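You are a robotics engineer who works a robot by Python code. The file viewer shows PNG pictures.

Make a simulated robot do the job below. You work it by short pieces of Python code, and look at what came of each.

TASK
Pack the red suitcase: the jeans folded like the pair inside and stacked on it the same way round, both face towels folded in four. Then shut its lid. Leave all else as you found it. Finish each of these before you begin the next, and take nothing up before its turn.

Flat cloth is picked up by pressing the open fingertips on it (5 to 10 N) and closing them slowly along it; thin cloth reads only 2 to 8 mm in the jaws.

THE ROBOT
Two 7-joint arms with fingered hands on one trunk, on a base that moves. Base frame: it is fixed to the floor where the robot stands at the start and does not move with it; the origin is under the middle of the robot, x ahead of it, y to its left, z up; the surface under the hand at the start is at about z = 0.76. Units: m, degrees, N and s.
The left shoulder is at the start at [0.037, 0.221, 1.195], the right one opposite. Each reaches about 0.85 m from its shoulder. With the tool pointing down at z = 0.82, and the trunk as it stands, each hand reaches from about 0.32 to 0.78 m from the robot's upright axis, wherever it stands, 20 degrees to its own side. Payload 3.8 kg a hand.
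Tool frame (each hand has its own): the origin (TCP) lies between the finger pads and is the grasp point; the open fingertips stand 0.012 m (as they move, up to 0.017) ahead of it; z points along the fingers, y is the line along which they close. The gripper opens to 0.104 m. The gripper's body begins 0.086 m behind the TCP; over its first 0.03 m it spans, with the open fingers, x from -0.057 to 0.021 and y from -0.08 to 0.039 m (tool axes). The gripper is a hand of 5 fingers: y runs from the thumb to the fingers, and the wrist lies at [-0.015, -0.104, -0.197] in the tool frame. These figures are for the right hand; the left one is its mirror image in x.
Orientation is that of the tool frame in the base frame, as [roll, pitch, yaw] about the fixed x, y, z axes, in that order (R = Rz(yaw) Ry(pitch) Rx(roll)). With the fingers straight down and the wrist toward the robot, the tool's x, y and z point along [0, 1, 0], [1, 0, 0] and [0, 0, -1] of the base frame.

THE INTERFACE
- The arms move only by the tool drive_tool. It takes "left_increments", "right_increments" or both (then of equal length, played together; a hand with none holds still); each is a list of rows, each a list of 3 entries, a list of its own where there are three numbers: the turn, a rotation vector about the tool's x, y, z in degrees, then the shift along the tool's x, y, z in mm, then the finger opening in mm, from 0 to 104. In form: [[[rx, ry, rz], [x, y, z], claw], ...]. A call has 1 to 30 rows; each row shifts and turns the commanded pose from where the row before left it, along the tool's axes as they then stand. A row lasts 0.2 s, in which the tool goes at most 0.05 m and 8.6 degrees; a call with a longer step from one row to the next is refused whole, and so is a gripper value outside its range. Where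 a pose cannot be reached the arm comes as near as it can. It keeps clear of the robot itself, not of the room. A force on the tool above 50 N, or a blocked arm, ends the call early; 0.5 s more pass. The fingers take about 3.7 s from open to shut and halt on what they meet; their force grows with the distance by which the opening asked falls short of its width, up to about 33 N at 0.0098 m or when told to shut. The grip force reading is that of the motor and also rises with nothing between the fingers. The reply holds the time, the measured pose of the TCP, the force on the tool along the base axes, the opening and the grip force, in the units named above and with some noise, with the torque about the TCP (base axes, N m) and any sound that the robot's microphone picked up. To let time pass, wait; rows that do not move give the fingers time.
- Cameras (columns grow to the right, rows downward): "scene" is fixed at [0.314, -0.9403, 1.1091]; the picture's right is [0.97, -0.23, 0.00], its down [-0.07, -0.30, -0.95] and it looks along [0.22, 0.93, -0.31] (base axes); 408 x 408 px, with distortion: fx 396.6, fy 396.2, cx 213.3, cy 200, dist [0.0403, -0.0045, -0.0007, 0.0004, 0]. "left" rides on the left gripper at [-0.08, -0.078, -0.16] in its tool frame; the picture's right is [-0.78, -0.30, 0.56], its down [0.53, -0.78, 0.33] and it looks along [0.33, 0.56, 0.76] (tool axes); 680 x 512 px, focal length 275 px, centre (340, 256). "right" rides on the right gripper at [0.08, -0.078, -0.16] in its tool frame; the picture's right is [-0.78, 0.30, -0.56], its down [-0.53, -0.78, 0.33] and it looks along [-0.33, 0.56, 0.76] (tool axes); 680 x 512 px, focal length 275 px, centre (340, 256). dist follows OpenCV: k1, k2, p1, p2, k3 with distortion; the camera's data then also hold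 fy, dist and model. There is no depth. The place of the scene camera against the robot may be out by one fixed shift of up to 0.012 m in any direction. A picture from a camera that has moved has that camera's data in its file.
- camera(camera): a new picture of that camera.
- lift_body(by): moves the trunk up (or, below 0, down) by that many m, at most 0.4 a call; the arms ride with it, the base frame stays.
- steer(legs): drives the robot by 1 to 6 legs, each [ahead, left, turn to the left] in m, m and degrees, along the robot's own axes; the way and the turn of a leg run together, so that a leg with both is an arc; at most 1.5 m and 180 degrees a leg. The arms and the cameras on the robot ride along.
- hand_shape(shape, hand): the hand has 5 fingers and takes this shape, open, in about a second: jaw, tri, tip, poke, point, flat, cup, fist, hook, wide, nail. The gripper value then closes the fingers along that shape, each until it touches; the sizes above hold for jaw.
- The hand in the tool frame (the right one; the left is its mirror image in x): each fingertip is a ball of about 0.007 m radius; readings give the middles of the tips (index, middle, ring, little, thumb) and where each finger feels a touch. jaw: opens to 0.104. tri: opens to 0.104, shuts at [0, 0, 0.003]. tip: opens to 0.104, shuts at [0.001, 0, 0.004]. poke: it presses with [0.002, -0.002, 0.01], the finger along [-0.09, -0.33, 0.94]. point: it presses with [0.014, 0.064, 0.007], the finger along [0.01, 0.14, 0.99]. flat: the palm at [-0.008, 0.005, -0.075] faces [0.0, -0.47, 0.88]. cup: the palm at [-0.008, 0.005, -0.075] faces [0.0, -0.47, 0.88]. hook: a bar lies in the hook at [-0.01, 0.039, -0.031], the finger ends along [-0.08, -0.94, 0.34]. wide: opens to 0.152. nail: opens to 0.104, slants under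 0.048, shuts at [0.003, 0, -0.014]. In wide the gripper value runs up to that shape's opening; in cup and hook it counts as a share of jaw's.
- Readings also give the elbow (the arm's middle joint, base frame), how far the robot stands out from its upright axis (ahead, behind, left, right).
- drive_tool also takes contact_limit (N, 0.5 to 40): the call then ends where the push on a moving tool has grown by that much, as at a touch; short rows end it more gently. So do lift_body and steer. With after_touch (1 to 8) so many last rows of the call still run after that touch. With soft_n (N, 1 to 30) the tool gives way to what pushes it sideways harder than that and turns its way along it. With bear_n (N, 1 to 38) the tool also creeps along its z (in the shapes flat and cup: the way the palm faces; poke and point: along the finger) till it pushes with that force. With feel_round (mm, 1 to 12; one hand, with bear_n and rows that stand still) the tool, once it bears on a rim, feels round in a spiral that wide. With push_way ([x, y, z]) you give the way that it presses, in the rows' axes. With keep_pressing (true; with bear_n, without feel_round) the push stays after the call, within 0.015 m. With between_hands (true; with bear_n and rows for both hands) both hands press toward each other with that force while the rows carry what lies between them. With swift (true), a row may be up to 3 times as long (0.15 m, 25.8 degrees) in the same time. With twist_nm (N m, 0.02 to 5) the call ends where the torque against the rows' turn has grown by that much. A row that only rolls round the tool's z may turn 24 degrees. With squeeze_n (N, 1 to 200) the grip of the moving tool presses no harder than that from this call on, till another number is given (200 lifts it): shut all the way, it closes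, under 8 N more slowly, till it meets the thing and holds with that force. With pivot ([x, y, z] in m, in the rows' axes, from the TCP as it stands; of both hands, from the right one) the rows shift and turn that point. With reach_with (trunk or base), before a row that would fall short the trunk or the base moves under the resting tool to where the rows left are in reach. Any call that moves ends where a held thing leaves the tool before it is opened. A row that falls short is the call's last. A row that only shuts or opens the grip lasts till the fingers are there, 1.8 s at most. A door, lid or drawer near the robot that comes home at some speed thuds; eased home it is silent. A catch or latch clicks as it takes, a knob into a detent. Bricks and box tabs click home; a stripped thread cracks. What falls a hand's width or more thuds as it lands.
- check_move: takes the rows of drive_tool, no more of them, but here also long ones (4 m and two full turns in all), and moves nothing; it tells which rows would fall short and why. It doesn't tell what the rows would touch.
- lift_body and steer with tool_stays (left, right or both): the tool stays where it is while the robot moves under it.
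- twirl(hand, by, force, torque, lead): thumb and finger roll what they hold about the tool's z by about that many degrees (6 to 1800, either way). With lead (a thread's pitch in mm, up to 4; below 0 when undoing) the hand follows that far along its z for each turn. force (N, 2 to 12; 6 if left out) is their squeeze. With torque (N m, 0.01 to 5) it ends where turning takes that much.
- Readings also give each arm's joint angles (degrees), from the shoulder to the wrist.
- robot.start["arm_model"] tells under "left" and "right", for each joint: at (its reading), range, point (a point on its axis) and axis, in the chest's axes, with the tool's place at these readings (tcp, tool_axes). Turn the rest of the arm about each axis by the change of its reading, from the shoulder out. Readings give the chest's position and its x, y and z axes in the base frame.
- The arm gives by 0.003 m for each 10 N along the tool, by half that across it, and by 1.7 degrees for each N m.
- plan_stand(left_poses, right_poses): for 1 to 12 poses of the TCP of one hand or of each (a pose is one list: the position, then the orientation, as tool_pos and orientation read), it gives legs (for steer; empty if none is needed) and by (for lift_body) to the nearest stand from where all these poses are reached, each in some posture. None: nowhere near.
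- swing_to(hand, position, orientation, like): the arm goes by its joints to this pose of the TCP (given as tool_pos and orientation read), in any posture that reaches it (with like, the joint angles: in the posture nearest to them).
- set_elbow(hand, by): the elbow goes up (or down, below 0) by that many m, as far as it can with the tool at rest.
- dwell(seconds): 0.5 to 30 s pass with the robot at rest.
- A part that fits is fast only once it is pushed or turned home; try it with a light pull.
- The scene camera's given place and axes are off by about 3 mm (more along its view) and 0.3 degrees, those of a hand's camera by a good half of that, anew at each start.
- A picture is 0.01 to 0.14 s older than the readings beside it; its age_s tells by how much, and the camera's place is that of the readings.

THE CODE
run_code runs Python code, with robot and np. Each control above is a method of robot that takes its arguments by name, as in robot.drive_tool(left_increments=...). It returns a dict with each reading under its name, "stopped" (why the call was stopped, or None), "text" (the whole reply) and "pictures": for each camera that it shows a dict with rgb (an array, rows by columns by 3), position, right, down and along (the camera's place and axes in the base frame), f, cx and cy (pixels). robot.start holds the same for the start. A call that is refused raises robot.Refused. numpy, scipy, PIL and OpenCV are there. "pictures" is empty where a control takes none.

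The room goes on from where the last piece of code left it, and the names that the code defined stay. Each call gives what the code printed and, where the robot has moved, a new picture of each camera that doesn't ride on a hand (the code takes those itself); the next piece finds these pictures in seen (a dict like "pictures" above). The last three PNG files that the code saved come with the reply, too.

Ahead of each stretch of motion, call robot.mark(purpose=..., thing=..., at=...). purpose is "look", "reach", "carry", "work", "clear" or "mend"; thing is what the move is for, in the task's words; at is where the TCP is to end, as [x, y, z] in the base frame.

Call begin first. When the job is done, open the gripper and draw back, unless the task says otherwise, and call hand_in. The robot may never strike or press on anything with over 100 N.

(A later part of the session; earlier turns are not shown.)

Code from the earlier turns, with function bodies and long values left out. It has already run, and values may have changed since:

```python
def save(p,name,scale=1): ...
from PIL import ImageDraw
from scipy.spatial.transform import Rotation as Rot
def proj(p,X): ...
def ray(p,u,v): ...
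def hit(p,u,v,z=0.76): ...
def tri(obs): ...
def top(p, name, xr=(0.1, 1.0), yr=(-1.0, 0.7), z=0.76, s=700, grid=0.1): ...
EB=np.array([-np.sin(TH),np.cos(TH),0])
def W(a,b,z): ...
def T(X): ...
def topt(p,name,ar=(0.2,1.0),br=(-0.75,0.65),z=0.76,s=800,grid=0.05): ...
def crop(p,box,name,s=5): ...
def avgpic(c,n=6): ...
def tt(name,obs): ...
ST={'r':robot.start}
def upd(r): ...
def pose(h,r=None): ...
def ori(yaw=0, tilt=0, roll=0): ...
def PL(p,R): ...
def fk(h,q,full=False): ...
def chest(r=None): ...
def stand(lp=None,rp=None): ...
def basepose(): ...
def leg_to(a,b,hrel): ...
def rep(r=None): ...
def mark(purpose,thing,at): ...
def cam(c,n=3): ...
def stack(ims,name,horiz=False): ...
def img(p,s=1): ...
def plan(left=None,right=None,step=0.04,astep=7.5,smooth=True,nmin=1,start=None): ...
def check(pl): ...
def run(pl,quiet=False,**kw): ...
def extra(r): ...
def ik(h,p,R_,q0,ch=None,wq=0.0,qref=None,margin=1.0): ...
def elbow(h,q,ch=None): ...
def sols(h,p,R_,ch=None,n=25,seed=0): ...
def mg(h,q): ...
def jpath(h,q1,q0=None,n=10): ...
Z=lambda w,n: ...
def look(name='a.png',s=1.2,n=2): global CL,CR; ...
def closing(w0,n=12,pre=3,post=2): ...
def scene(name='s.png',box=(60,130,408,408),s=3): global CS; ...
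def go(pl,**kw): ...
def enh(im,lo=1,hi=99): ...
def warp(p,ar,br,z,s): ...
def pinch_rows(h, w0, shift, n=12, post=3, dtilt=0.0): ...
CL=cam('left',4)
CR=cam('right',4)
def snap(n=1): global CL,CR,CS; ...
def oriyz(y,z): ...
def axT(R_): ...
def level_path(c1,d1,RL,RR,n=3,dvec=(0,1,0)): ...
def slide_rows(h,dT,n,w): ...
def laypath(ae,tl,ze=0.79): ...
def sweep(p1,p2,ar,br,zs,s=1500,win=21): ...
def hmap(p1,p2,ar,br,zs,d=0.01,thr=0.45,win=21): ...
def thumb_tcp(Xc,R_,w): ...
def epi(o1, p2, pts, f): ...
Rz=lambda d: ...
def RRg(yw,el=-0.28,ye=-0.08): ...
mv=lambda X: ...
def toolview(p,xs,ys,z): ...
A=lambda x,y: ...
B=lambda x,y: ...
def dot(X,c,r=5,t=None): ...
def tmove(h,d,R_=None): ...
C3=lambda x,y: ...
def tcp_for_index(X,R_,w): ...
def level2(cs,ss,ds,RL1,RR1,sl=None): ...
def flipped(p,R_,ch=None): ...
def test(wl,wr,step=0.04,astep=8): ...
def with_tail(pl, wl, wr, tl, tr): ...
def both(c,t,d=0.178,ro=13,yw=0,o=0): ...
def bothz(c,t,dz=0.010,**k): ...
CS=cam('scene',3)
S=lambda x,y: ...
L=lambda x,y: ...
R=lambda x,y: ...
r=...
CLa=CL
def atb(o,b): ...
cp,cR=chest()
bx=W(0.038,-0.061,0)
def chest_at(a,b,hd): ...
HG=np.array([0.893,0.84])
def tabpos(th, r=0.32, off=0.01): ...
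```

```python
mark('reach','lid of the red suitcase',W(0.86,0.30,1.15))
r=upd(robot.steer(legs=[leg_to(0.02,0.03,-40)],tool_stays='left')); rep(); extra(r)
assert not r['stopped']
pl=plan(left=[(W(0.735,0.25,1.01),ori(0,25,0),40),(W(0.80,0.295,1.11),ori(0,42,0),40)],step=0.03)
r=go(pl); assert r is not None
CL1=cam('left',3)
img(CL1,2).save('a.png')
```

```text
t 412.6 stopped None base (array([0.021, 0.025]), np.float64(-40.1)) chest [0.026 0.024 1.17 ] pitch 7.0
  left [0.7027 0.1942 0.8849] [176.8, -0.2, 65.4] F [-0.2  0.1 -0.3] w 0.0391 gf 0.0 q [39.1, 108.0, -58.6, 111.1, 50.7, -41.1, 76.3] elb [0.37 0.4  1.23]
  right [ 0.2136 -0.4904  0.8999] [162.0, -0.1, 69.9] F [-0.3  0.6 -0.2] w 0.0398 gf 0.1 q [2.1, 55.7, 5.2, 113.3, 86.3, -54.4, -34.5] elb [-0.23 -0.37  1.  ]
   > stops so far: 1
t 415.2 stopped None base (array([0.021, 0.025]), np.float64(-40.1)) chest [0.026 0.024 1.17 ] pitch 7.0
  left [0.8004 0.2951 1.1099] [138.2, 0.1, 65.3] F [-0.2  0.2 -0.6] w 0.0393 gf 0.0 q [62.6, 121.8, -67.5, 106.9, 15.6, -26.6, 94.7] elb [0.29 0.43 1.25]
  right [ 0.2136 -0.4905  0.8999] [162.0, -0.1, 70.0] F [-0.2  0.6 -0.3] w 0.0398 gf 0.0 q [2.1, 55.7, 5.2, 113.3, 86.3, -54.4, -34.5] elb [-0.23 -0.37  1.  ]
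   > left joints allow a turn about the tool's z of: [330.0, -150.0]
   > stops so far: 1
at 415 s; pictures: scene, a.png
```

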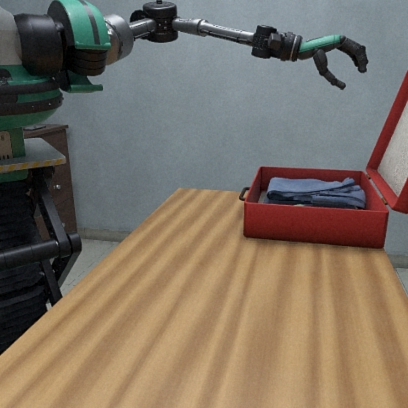

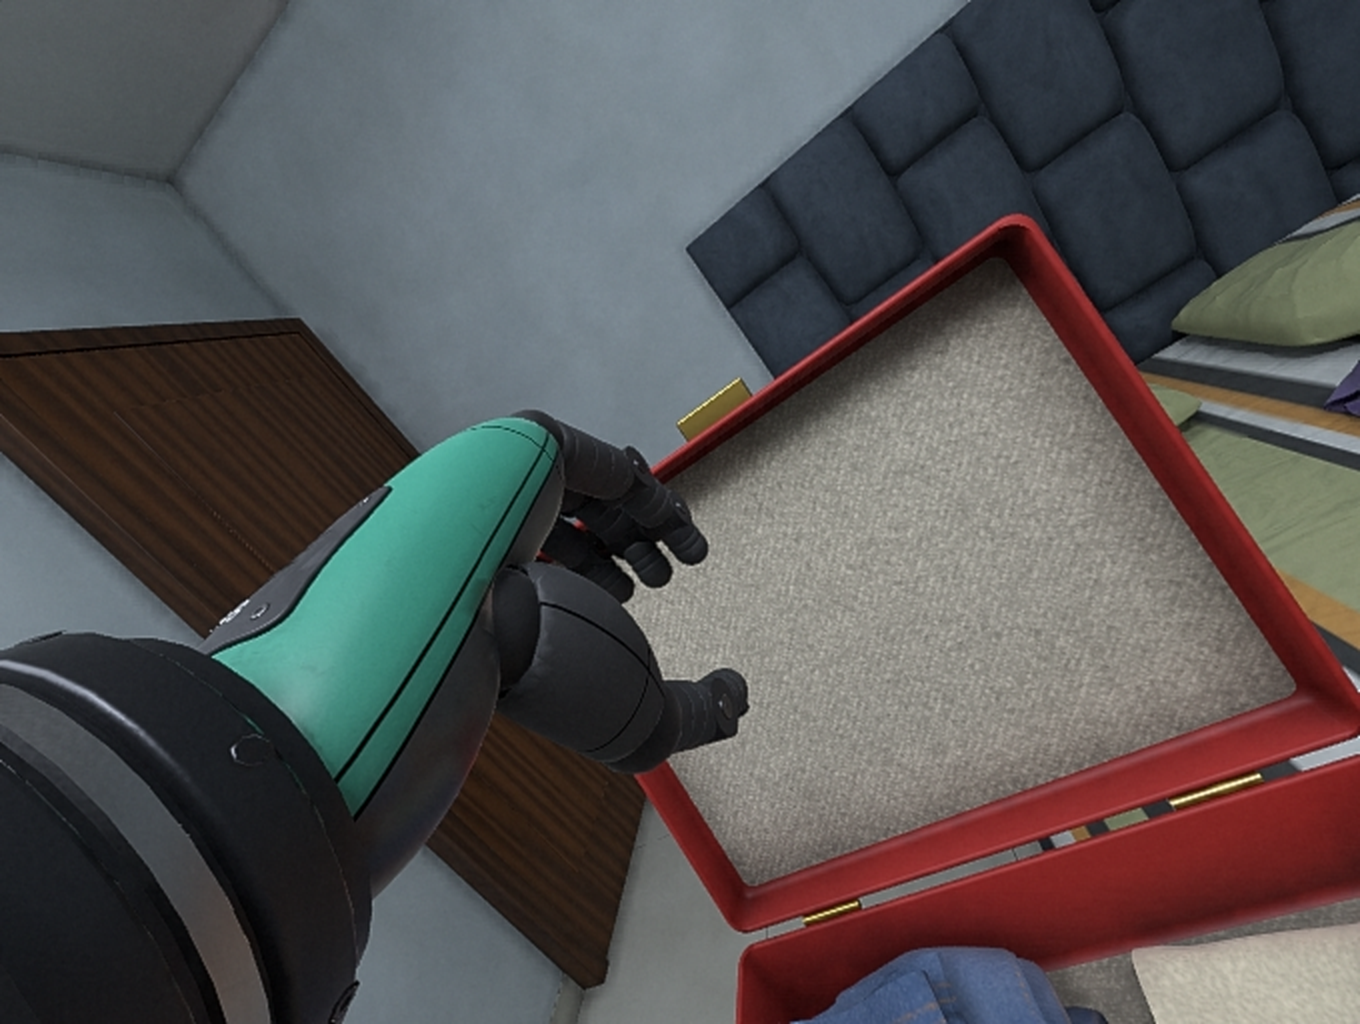

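```python
mark('reach','lid of the red suitcase',W(0.905,0.29,1.19))
r=go(plan(left=[(W(0.85,0.293,1.165),ori(0,42,0),40),(W(0.905,0.29,1.19),ori(0,42,0),40)],step=0.025)); assert r is not None
CL2=cam('left',3)
stack([crop(CL1,(300,90,560,270),None,3),crop(CL2,(300,180,560,400),None,3)],'b.png',True)
img(CL2,2).save('a.png')
```

```text
t 416.9 stopped None base (array([0.021, 0.025]), np.float64(-40.1)) chest [0.026 0.024 1.17 ] pitch 6.9
  left [0.9044 0.2902 1.1905] [137.8, 0.0, 65.4] F [-0.4  0.4 -0.4] w 0.0393 gf 0.0 q [22.9, 113.3, -26.5, 76.4, 48.9, -18.8, 67.1] elb [0.37 0.38 1.27]
  right [ 0.2135 -0.4902  0.9001] [162.0, -0.1, 70.0] F [-0.1  0.5 -0.2] w 0.0398 gf 0.0 q [2.1, 55.6, 5.2, 113.3, 86.3, -54.4, -34.5] elb [-0.23 -0.37  1.  ]
   > left joints allow a turn about the tool's z of: [70.0, -110.0]
   > stops so far: 1
at 417 s; pictures: scene, b.png, a.png
```

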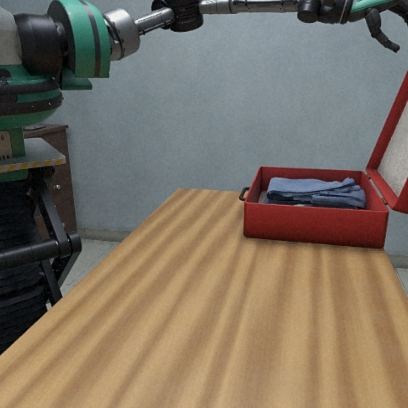

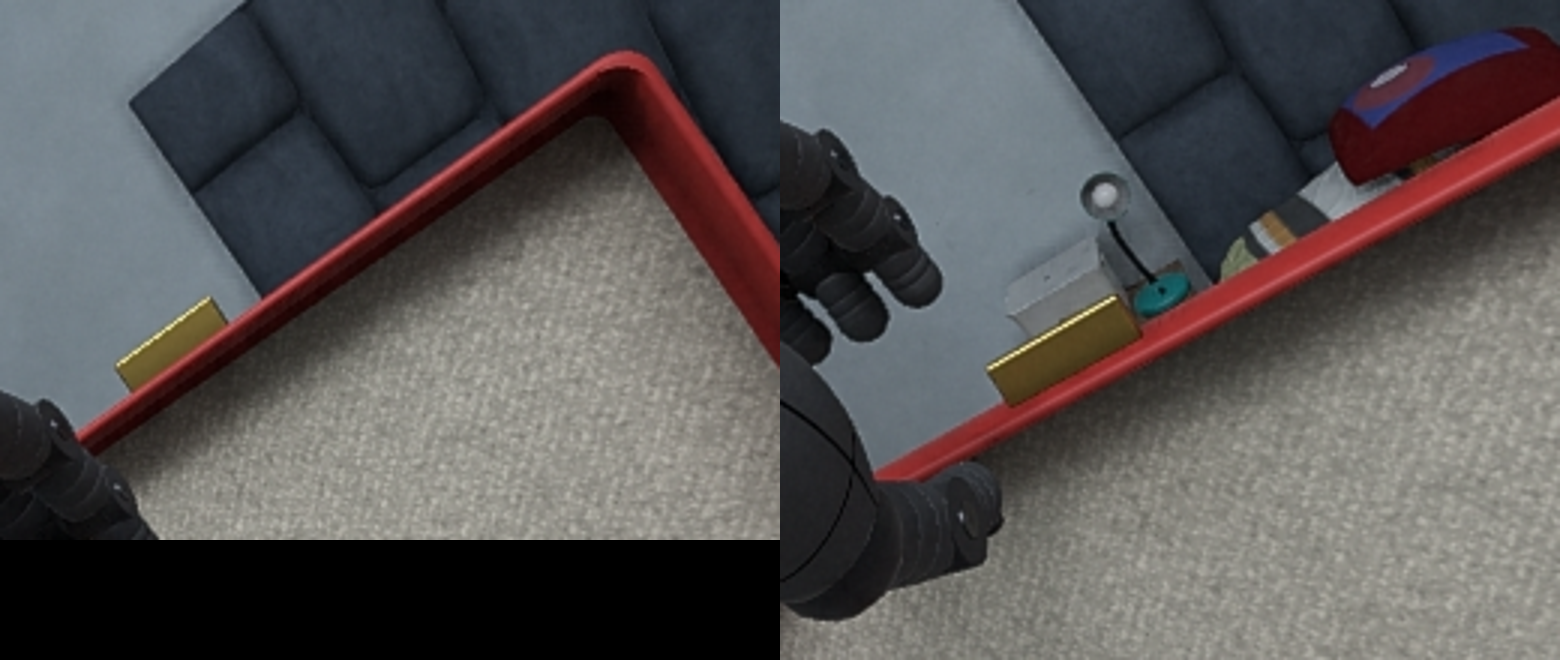

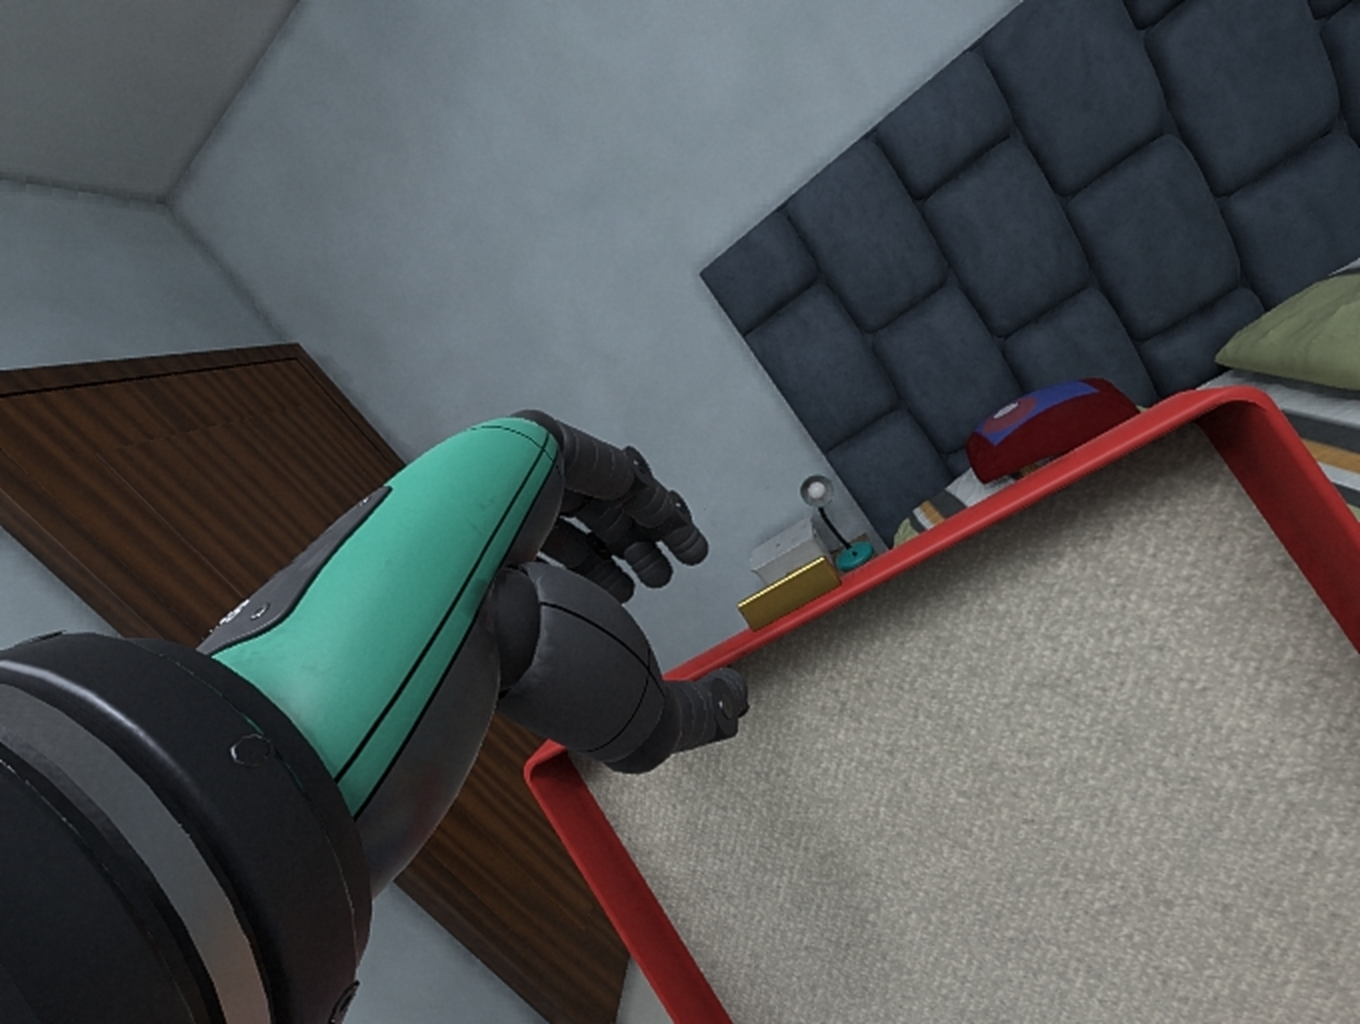

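```python
A=lambda x,y:(CL1,300+x/3,90+y/3);B=lambda x,y:(CL2,300+(x-780)/3,180+y/3)
A2=lambda x,y:(CL1,x/2,y/2);B2=lambda x,y:(CL2,x/2,y/2)
T1=tt('tab top right',[A(212,297),B(1118,296)]);T2=tt('tab top left',[A(116,367),B(987,369)])
tt('lid corner outer',[A2(1018,215),B2(1250,389)])
tt('lining corner',[A2(1000,258),B2(1195,422)])
def atb2(o,b):
    p,u,v=o;d=ray(p,u,v);oo=p['position'];return np.round(T(oo+d*((W(0,b,0)-oo)@EB)/(d@EB)),4)
print('tab base right',atb2(B(1142,334),T(T1)[1]),'left',atb2(B(1010,405),T(T2)[1]))
# hinge pins from this view and the earlier one over the green towel
stack([crop(CL1,(380,360,680,490),None,3),crop(CLa,(230,100,430,230),None,3)],'b.png',True)
stack([crop(CL1,(325,175,395,235),None,12),crop(CL2,(355,265,435,325),None,12)],'a.png',True);
```

```text
tab top right [0.977 0.253 1.152] [array([-0.1,  0.1]), array([ 0.1, -0. ])]
tab top left [0.978 0.303 1.153] [array([-0.,  0.]), array([0., 0.])]
lid corner outer [0.956 0.099 1.136] [array([ 0.1, -0.1]), array([-0.1,  0.1])]
lining corner [0.984 0.106 1.119] [array([ 0.4, -0.4]), array([-0.6,  0.4])]
tab base right [0.9709 0.2533 1.1401] left [0.9742 0.3027 1.1395]
at 417 s; pictures: b.png, a.png
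```

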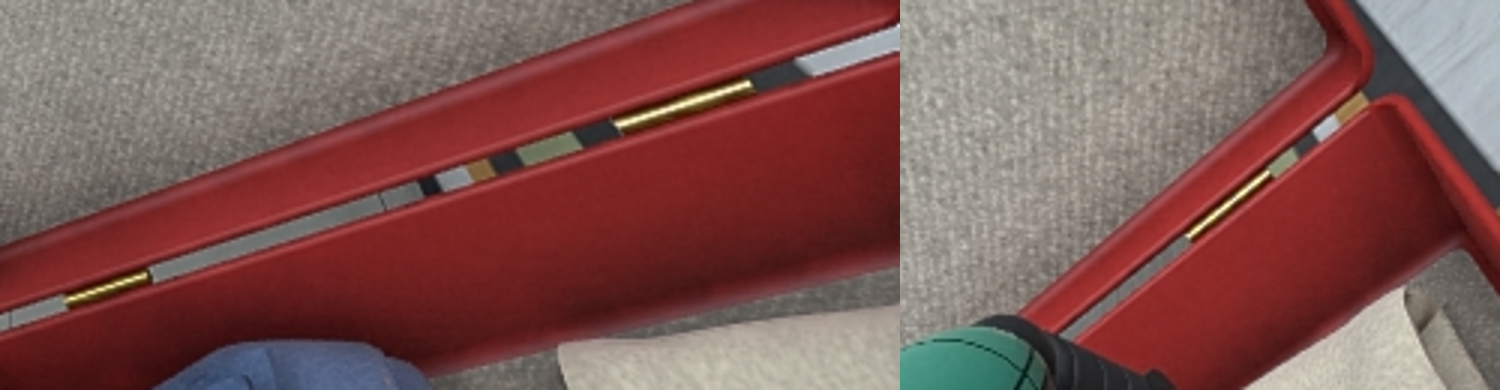

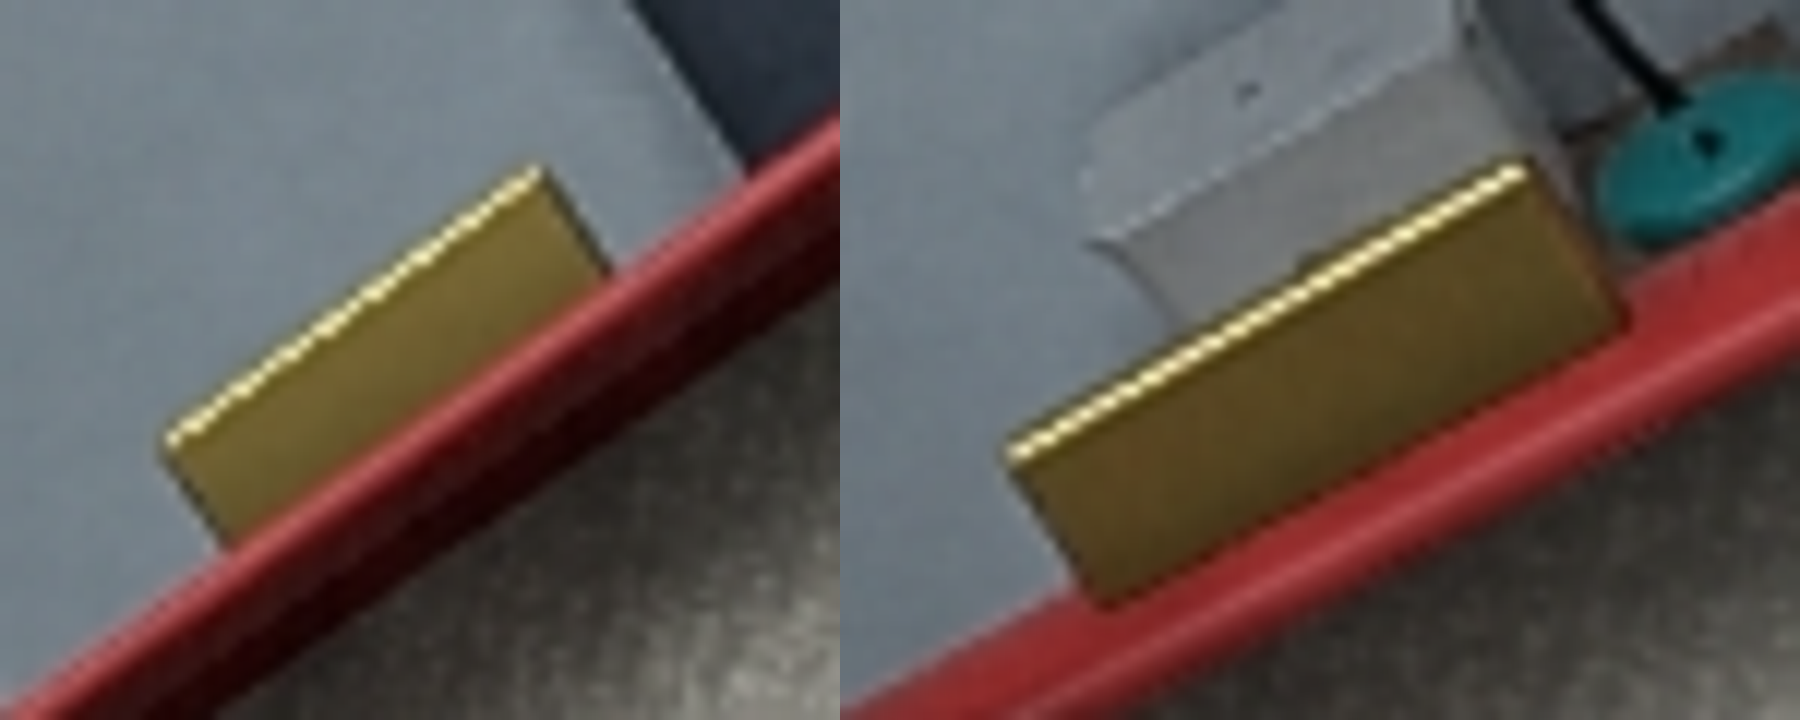

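```python
P=lambda x,y:(CL1,380+x/3,360+y/3);Q=lambda x,y:(CLa,230+(x-900)/3,100+y/3)
h1=tt('pin R in',[P(616,125),Q(1190,237)]);h2=tt('pin R out',[P(752,86),Q(1272,174)])
for z in (0.838,0.842,0.846): print(z,np.round(T(hit(*P(66,300),z)),4),np.round(T(hit(*P(149,276),z)),4),np.round(T(hit(*P(616,125),z)),4))
A=lambda x,y:(CL1,325+x/12,175+y/12);B=lambda x,y:(CL2,355+(x-840)/12,265+y/12)
T1=tt('tab top right',[A(540,170),B(1520,168)]);T2=tt('tab top left',[A(165,443),B(1010,457)])
def onplane(o,p0,n):
    p,u,v=o;d=ray(p,u,v);return p['position']+d*((p0-p['position'])@n)/(d@n)
for ang in (12,15,18):
    n=W(np.cos(np.radians(ang)),0,-np.sin(np.radians(ang)))
    b1=onplane(B(1628,325),T1,n);b2=onplane(B(1105,610),T2,n);print(ang,np.round(T(b1),4),np.round(T(b2),4),np.linalg.norm(b1-T1),np.linalg.norm(b2-T2))
# rim plane: right-hand corners of the lid's rim
tt('rim corner top',[(CL1,1018/2,221/2),(CL2,1247/2,396/2)])
crop(CL1,(470,90,560,160),'b.png',8);crop(CL2,(580,175,670,245),'a.png',8);
```

```text
pin R in [0.888 0.192 0.844] [array([-0.1,  0.3]), array([ 0. , -0.3])]
pin R out [0.886 0.151 0.844] [array([-0.1,  0.5]), array([ 0.1, -0.4])]
0.838 [0.8963 0.423  0.838 ] [0.8946 0.3805 0.838 ] [0.8925 0.1916 0.838 ]
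0.842 [0.8933 0.4205 0.842 ] [0.8916 0.3786 0.842 ] [0.8895 0.1919 0.842 ]
0.846 [0.8902 0.4181 0.846 ] [0.8886 0.3766 0.846 ] [0.8865 0.1922 0.846 ]
tab top right [0.977 0.254 1.152] [array([-0.2,  0.1]), array([ 0.2, -0.1])]
tab top left [0.977 0.302 1.153] [array([-0.1,  0. ]), array([ 0.1, -0. ])]
12 [0.974  0.2543 1.1379] [0.9738 0.3027 1.1387] 0.014619295548289361 0.014740678853202188
15 [0.9733 0.2541 1.1383] [0.9731 0.3024 1.1391] 0.014435170276683207 0.014546415266873974
18 [0.9726 0.254  1.1386] [0.9724 0.3022 1.1394] 0.014295427785760458 0.014400734175959167
rim corner top [0.958 0.1   1.133] [array([0., 0.]), array([0., 0.])]
at 417 s; pictures: b.png, a.png
```

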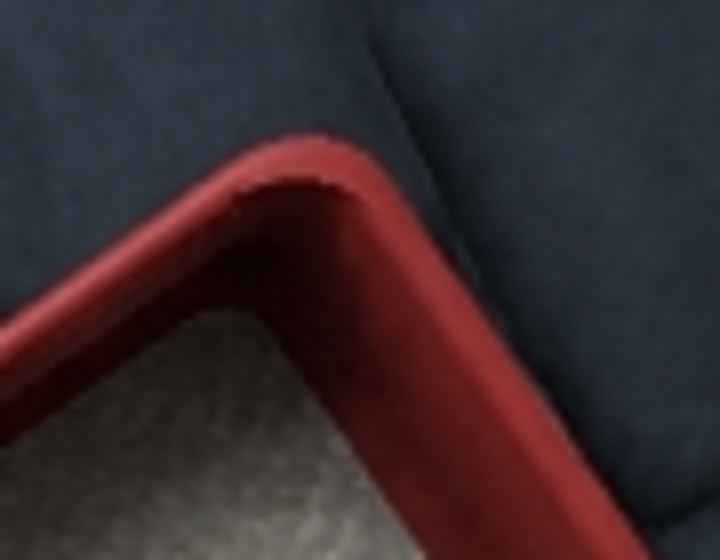

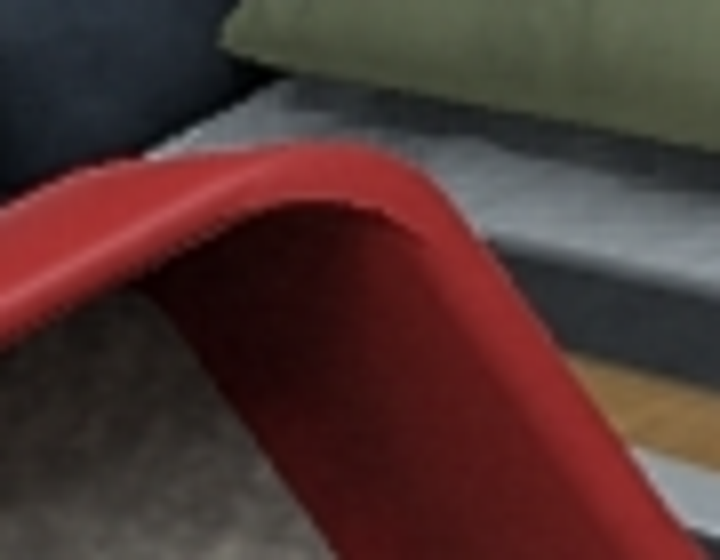

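```python
HG=np.array([0.889,0.843]);TH0=103.5;BT=0.274
def lidpt(th,r,n,b=None):
    t=np.radians(th);x=HG+r*np.array([-np.cos(t),np.sin(t)])+n*np.array([np.sin(t),np.cos(t)]);return W(x[0],BT if b is None else b,x[1])
def byfinger(th,r,n,tl,w):
    R_=ori(0,tl,0);return (lidpt(th,r,n)-R_.apply([0,0.007+w/2000,0.004]),R_,w)
def bythumb(th,r,n,tl,w):
    R_=ori(0,tl,0);return (lidpt(th,r,n)-R_.apply([0,-0.007-w/2000,0.003]),R_,w)
def bymid(th,r,tl,w=0):
    R_=ori(0,tl,0);return (lidpt(th,r,0.0174)-R_.apply([0,0,0.0035]),R_,w)
app=[byfinger(TH0,0.342,0.012,32,44),byfinger(TH0,0.335,0.032,28,44),byfinger(TH0,0.317,0.032,28,44)]
pull=[byfinger(98,0.3165,0.0285,24,40),byfinger(91,0.317,0.0285,15,30),byfinger(84,0.3175,0.0285,6,22)]
arc=[bymid(th,0.317,90-th) for th in (84,75,65,55,45,35)]
end=[bythumb(th,0.315,0.0064,55,36) for th in (30,20,10,0)]
pl=plan(left=app+pull+arc+end,step=0.048,astep=8.4)
r=check(pl)
for wv in app+pull+arc+end: print(np.round(T(wv[0]),3),end=' ')
```

```text
rows 27 every row is in reach
left fingertips at the last pose, as now bent (base frame): [[0.661, -0.008, 0.891], [0.668, 0.007, 0.891], [0.672, 0.024, 0.893], [0.67, 0.04, 0.903], [0.634, 0.011, 0.847]]
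[0.954 0.274 1.161] [0.971 0.274 1.151] [0.967 0.274 1.134] [0.935 0.274 1.145] [0.901 0.274 1.158] [0.866 0.274 1.164] [0.873 0.274 1.164] [0.823 0.274 1.157] [0.769 0.274 1.141] [0.719 0.274 1.116] [0.675 0.274 1.082] [0.636 0.274 1.041] [0.631 0.274 1.028] [0.607 0.274 0.979] [0.592 0.274 0.926] [0.586 0.274 0.872]
at 417 s; pictures: scene
```

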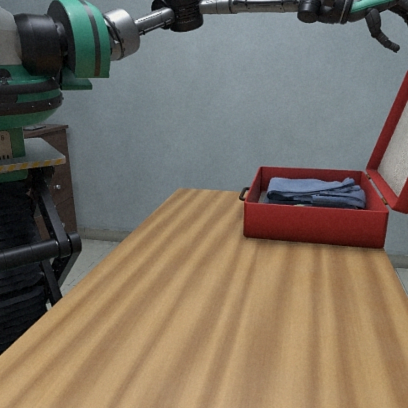

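```python
mark('reach','lid of the red suitcase',app[-1][0])
r=go(plan(left=app[:2],step=[0.016,0.009]),quiet=True,squeeze_n=12); assert r is not None and not r['stopped']
r=go(plan(left=app[2:],step=0.005),contact_limit=3); assert r is not None
print(r['left_fingertips'])
CL=cam('left',3);crop(CL,(250,190,480,400),'a.png',5);
```

```text
t 420.1 stopped None base (array([0.021, 0.025]), np.float64(-40.1)) chest [0.026 0.024 1.17 ] pitch 7.0
  left [0.9666 0.2739 1.1343] [151.9, 0.0, 65.2] F [-0.1  0.  -0.5] w 0.043 gf 0.1 q [-35.6, 116.3, 20.0, 40.3, 112.3, -24.3, 10.2] elb [0.45 0.29 1.25]
  right [ 0.2137 -0.4903  0.9   ] [162.0, -0.1, 70.0] F [ 0.   0.4 -0.2] w 0.0398 gf 0.0 q [2.1, 55.6, 5.2, 113.3, 86.3, -54.4, -34.5] elb [-0.23 -0.36  1.  ]
   > left joints allow a turn about the tool's z of: [0.0, 0.0]
   > stops so far: 1
[[-0.0065, 0.0289, 0.0038], [0.0113, 0.0293, 0.004], [0.0284, 0.0295, 0.0006], [0.0422, 0.0313, -0.0122], [-0.0008, -0.0308, 0.0025]]
at 420 s; pictures: scene, a.png
```

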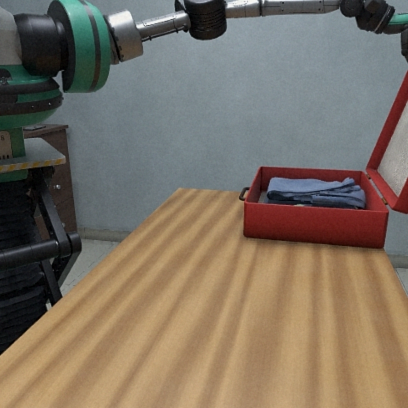

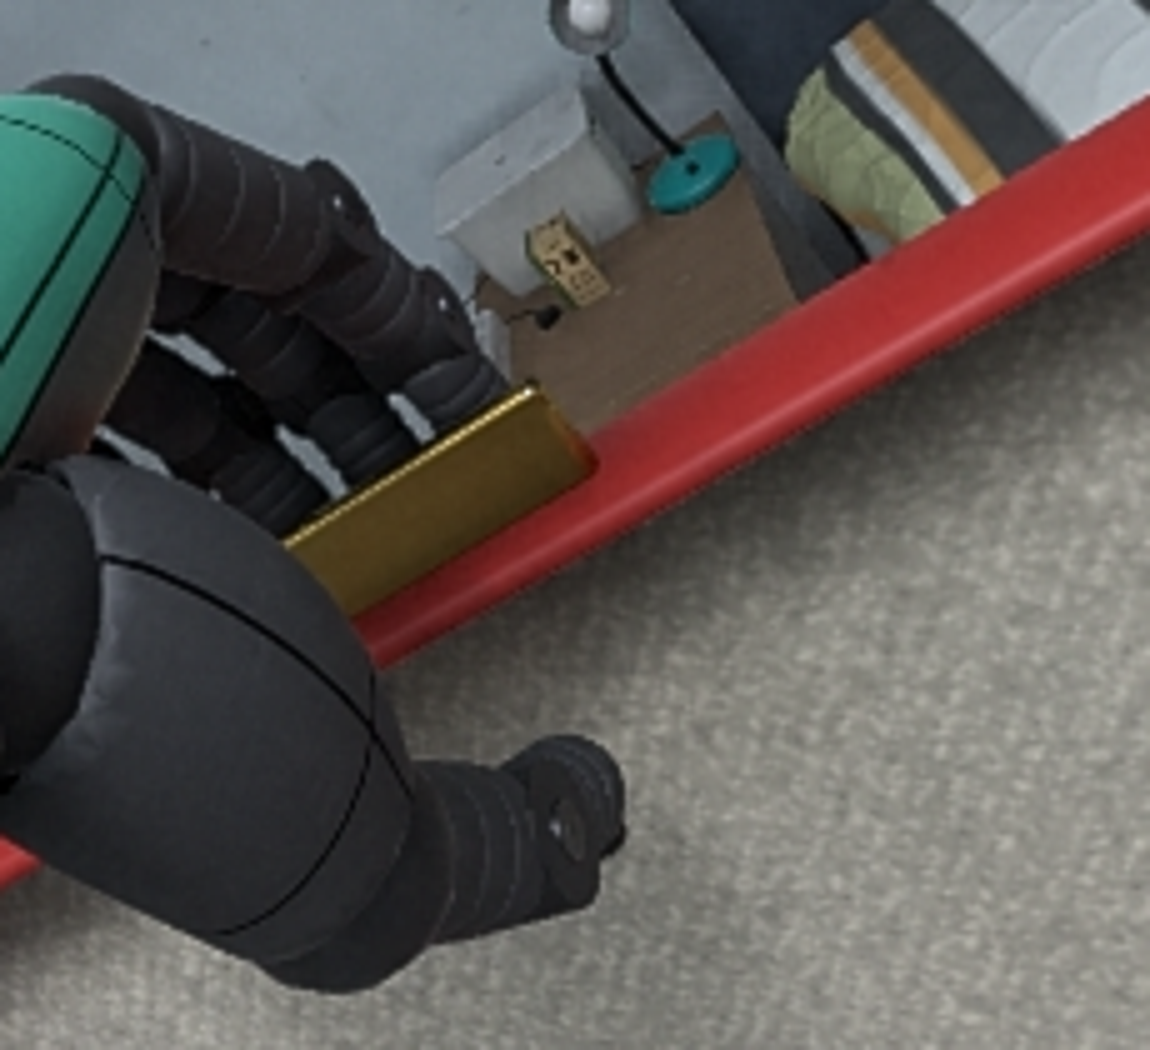

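```python
def lidview(th,name='a.png'):
    global CL
    CL=cam('left',2);box=(250,190,480,400);im=crop(CL,box,None,5);d=ImageDraw.Draw(im)
    for X in (lidpt(th,0.3214,0.0134,0.254),lidpt(th,0.307,0.0134,0.254),lidpt(th,0.3214,0.0134,0.278),lidpt(th,0.307,0.0134,0.278)):
        u,v=(proj(CL,X)-box[:2])*5;d.ellipse([u-4,v-4,u+4,v+4],outline=(0,255,255))
    if name: im.save(name)
    return im
i0=lidview(TH0,None)
mark('work','lid of the red suitcase',pull[1][0])
w1=[byfinger(102,0.3162,0.0285,27,43),byfinger(97,0.3162,0.0285,23,39),byfinger(91,0.3168,0.0285,15,30)]
r=go(plan(left=w1,step=0.005,astep=2),contact_limit=10); assert r is not None
print(r['left_fingertips'])
i1=lidview(91,None);stack([i0.resize((920,840)),i1.resize((920,840))],'a.png',True);
```

```text
t 423.7 stopped None base (array([0.021, 0.025]), np.float64(-40.1)) chest [0.026 0.024 1.17 ] pitch 7.0
  left [0.9002 0.2739 1.1576] [165.2, -0.3, 65.7] F [ 0.4  0.3 -0.7] w 0.0298 gf 0.0 q [-13.2, 116.8, 7.4, 51.7, 107.2, -43.7, 14.2] elb [0.42 0.32 1.28]
  right [ 0.2138 -0.4903  0.9   ] [162.0, -0.1, 70.0] F [-0.1  0.5  0. ] w 0.0398 gf 0.1 q [2.1, 55.7, 5.2, 113.3, 86.3, -54.4, -34.5] elb [-0.23 -0.37  1.  ]
   > left_touch: [-, -, [0.0262, 0.0173, -0.001], -, -]
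   > left joints allow a turn about the tool's z of: [30.0, -60.0]
   > stops so far: 1
[[-0.0056, 0.0225, 0.0042], [0.01, 0.0217, 0.004], [0.0267, 0.0219, 0.0005], [0.0432, 0.0254, -0.0123], [0.0001, -0.0236, 0.0029]]
at 424 s; pictures: scene, a.png
```

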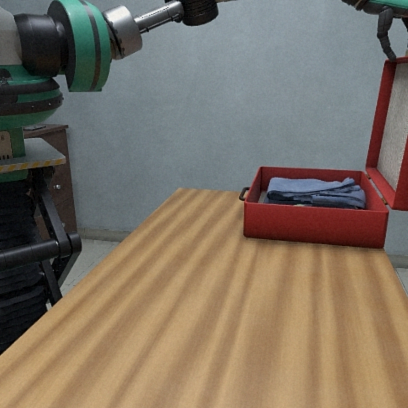

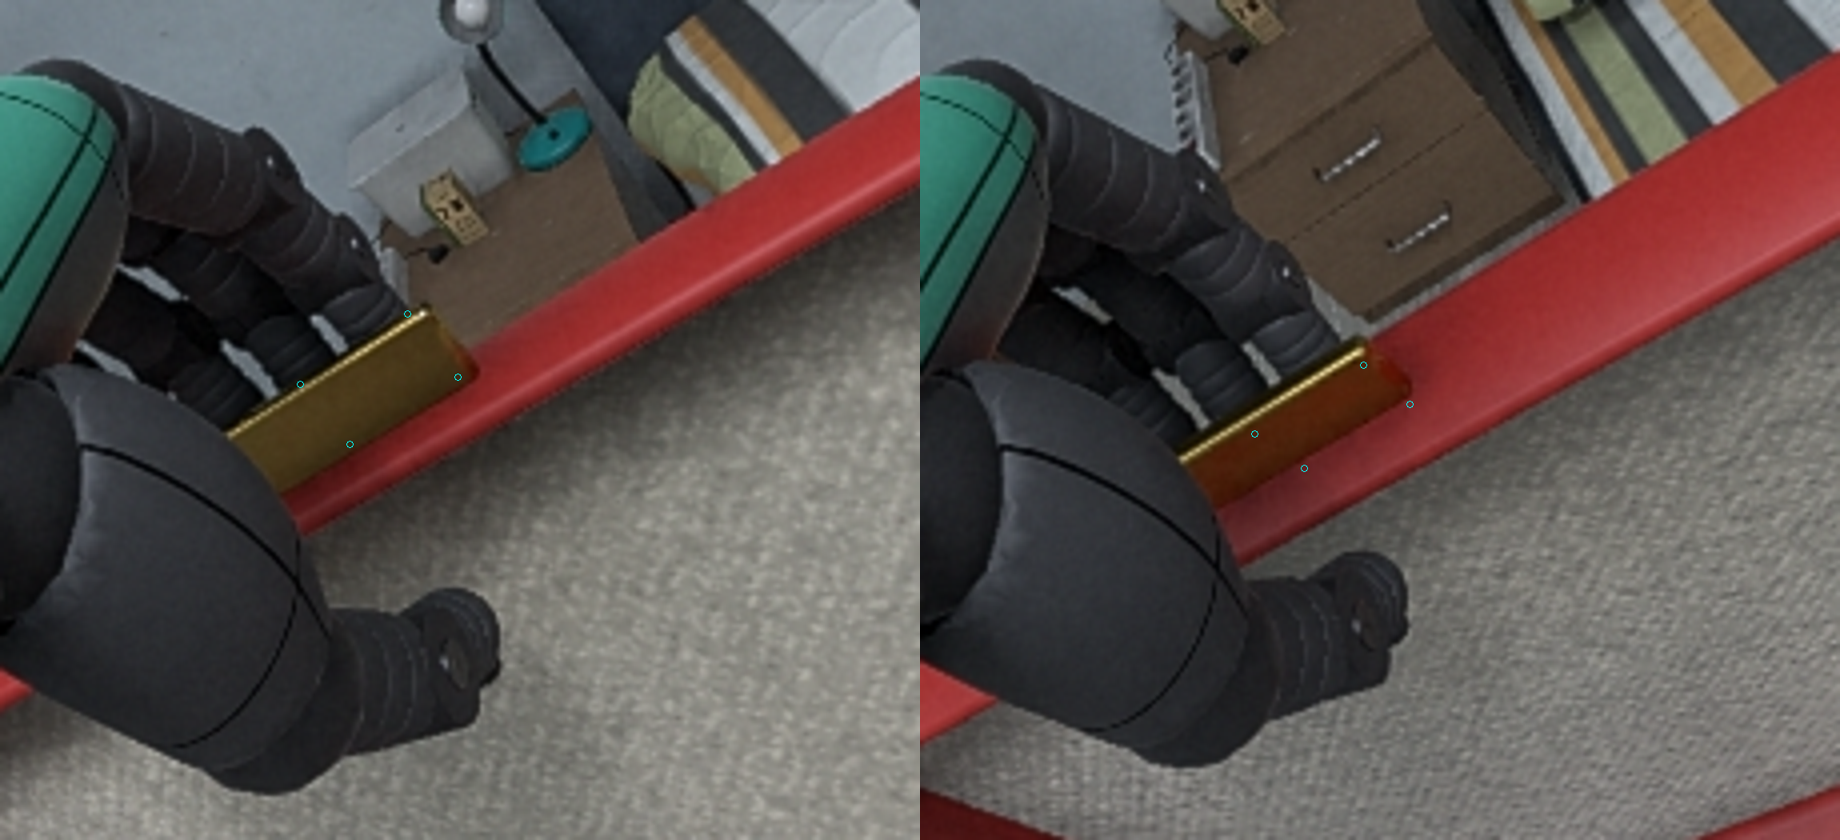

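```python
w2=[byfinger(85,0.3172,0.027,5,22)]
mark('work','lid of the red suitcase',bymid(85,0.317,5)[0])
r=go(plan(left=w2,step=0.008,astep=2.5),quiet=True); assert r is not None and not r['stopped']
rep();i0=lidview(85,None)
R_=ori(0,5,0);Pm=lidpt(85,0.317,0.0165)-R_.apply([0,0,0.0035])
r=go(plan(left=[(Pm,R_,0),(None,None,0)],step=0.002,nmin=2)); assert r is not None
print(r['left_fingertips'])
i1=lidview(85,None);stack([i0.resize((920,840)),i1.resize((920,840))],'a.png',True);
```

```text
t 425.0 stopped None base (array([0.021, 0.025]), np.float64(-40.1)) chest [0.026 0.024 1.17 ] pitch 7.0
  left [0.87   0.2734 1.1635] [174.7, 0.3, 65.5] F [ 0.2  0.2 -0.4] w 0.0213 gf 0.1 q [-15.0, 118.8, 10.6, 47.2, 112.7, -56.4, 9.3] elb [0.42 0.31 1.29]
  right [ 0.2136 -0.4904  0.9   ] [162.0, -0.1, 70.0] F [-0.1  0.5 -0.3] w 0.0398 gf 0.1 q [2.1, 55.7, 5.2, 113.3, 86.3, -54.4, -34.5] elb [-0.23 -0.37  1.  ]
t 426.3 stopped None base (array([0.021, 0.025]), np.float64(-40.1)) chest [0.026 0.024 1.17 ] pitch 7.0
  left [0.8777 0.2734 1.1635] [174.9, -0.2, 65.3] F [ 0.3 -0.6  0. ] w 0.0127 gf 11.7 q [-20.4, 120.1, 13.5, 42.4, 115.5, -56.7, 6.6] elb [0.43 0.3  1.29]
  right [ 0.2137 -0.4906  0.8998] [162.0, -0.1, 69.9] F [-0.3  0.6 -0.2] w 0.0398 gf 0.1 q [2.1, 55.7, 5.2, 113.3, 86.3, -54.4, -34.5] elb [-0.23 -0.36  1.  ]
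   > left_mean force: [-0.17, -0.58, -0.02]
   > left_touch: [[-0.0062, 0.0073, 0.0036], [0.0109, 0.0066, 0.0033], [0.0281, 0.0062, -0.0001], -, [-0.0013, 0.0, 0.0007]]
   > right_mean force: [0.06, 0.48, -0.22]
   > left joints allow a turn about the tool's z of: [20.0, -50.0]
   > stops so far: 1
[[-0.0062, 0.0115, 0.0034], [0.0111, 0.012, 0.0032], [0.0263, 0.0124, 0.0001], [0.0421, 0.0122, -0.0117], [-0.0014, -0.0051, 0.0]]
at 426 s; pictures: scene, a.png
```

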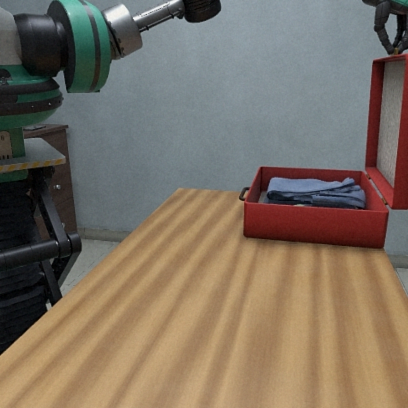

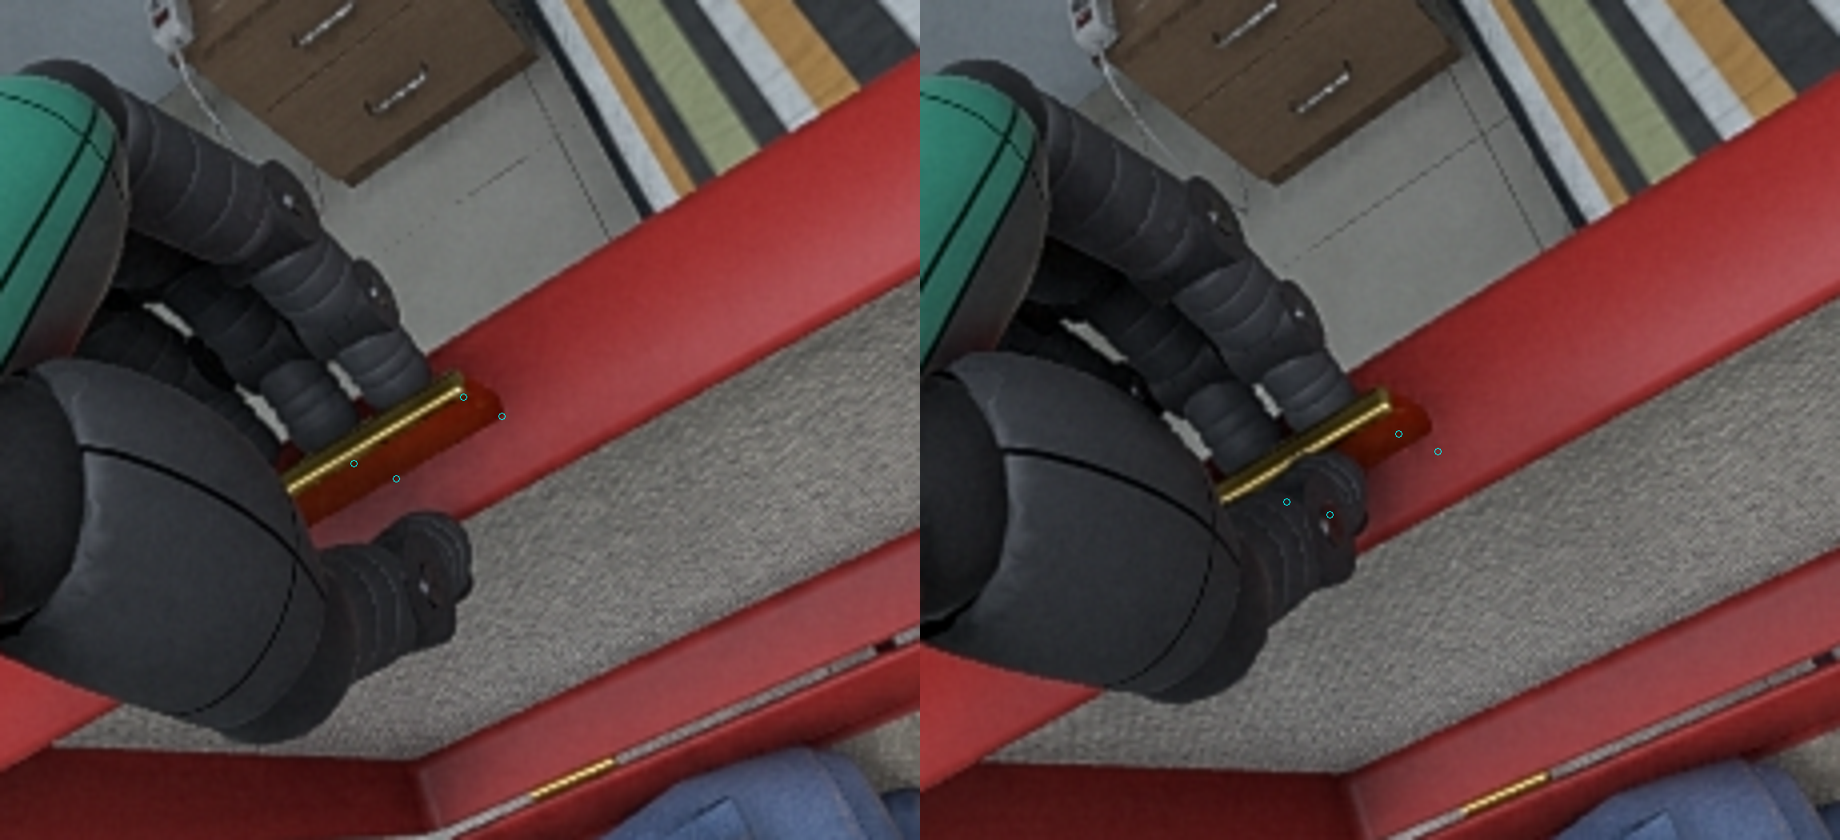

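```python
def held(th,r,tl,w=0):
    R_=ori(0,tl,0);return (lidpt(th,r,0.0168)-R_.apply([0,0.0035,0.0035]),R_,w)
p,R_=pose('left');X=T(p+R_.apply([0,0.0035,0.0035]));v=np.array([X[0],X[2]])-HG
rr=np.sqrt(v@v-0.0168**2);th=np.degrees(np.arctan2(v[1],-v[0])-np.arctan2(0.0168,rr));print(rr,th)
ths=th-np.cumsum([1.5,2.5,3.2,3.5,3.5,3.5,3.5,3.5,3.5,3.5,3.5,3.5,3,2.2,1.5])
wv=[held(t,rr+(0.3158-rr)*min(1,(i+1)/5),90-t+min(3,0.6*(i+1))) for i,t in enumerate(ths)]
pl=plan(left=wv,step=0.04,astep=7,smooth=False)
mark('work','lid of the red suitcase',wv[-1][0])
r=go(pl); assert r is not None
print(ths[-1],r['left_fingertips'])
lidview(ths[-1]);
```

```text
0.3169697963886309 85.60392867097646
t 429.9 stopped None base (array([0.021, 0.025]), np.float64(-40.1)) chest [0.026 0.024 1.169] pitch 7.0
  left [0.6528 0.2724 1.0598] [127.4, 0.0, 65.6] F [-1.8 -0.3 -0.2] w 0.0115 gf 12.2 q [98.7, 144.5, -105.5, 139.7, -22.4, -37.3, 103.2] elb [0.16 0.46 1.15]
  right [ 0.2134 -0.4906  0.9   ] [162.0, -0.1, 69.9] F [-0.2  0.5 -0.5] w 0.0398 gf 0.1 q [2.1, 55.7, 5.3, 113.4, 86.3, -54.4, -34.4] elb [-0.23 -0.37  1.  ]
   > left_touch: [[-0.0059, 0.0067, 0.0029], [0.011, 0.0062, 0.0033], [0.0277, 0.0057, 0.0004], -, [-0.001, -0.0005, 0.0005]]
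   > left joints allow a turn about the tool's z of: [300.0, -110.0]
   > stops so far: 1
40.20392867097645 [[-0.0062, 0.0115, 0.0034], [0.0099, 0.0123, 0.0032], [0.0281, 0.0135, -0.0001], [0.0415, 0.0105, -0.0122], [-0.0008, -0.0049, 0.0014]]
at 430 s; pictures: scene, a.png
```

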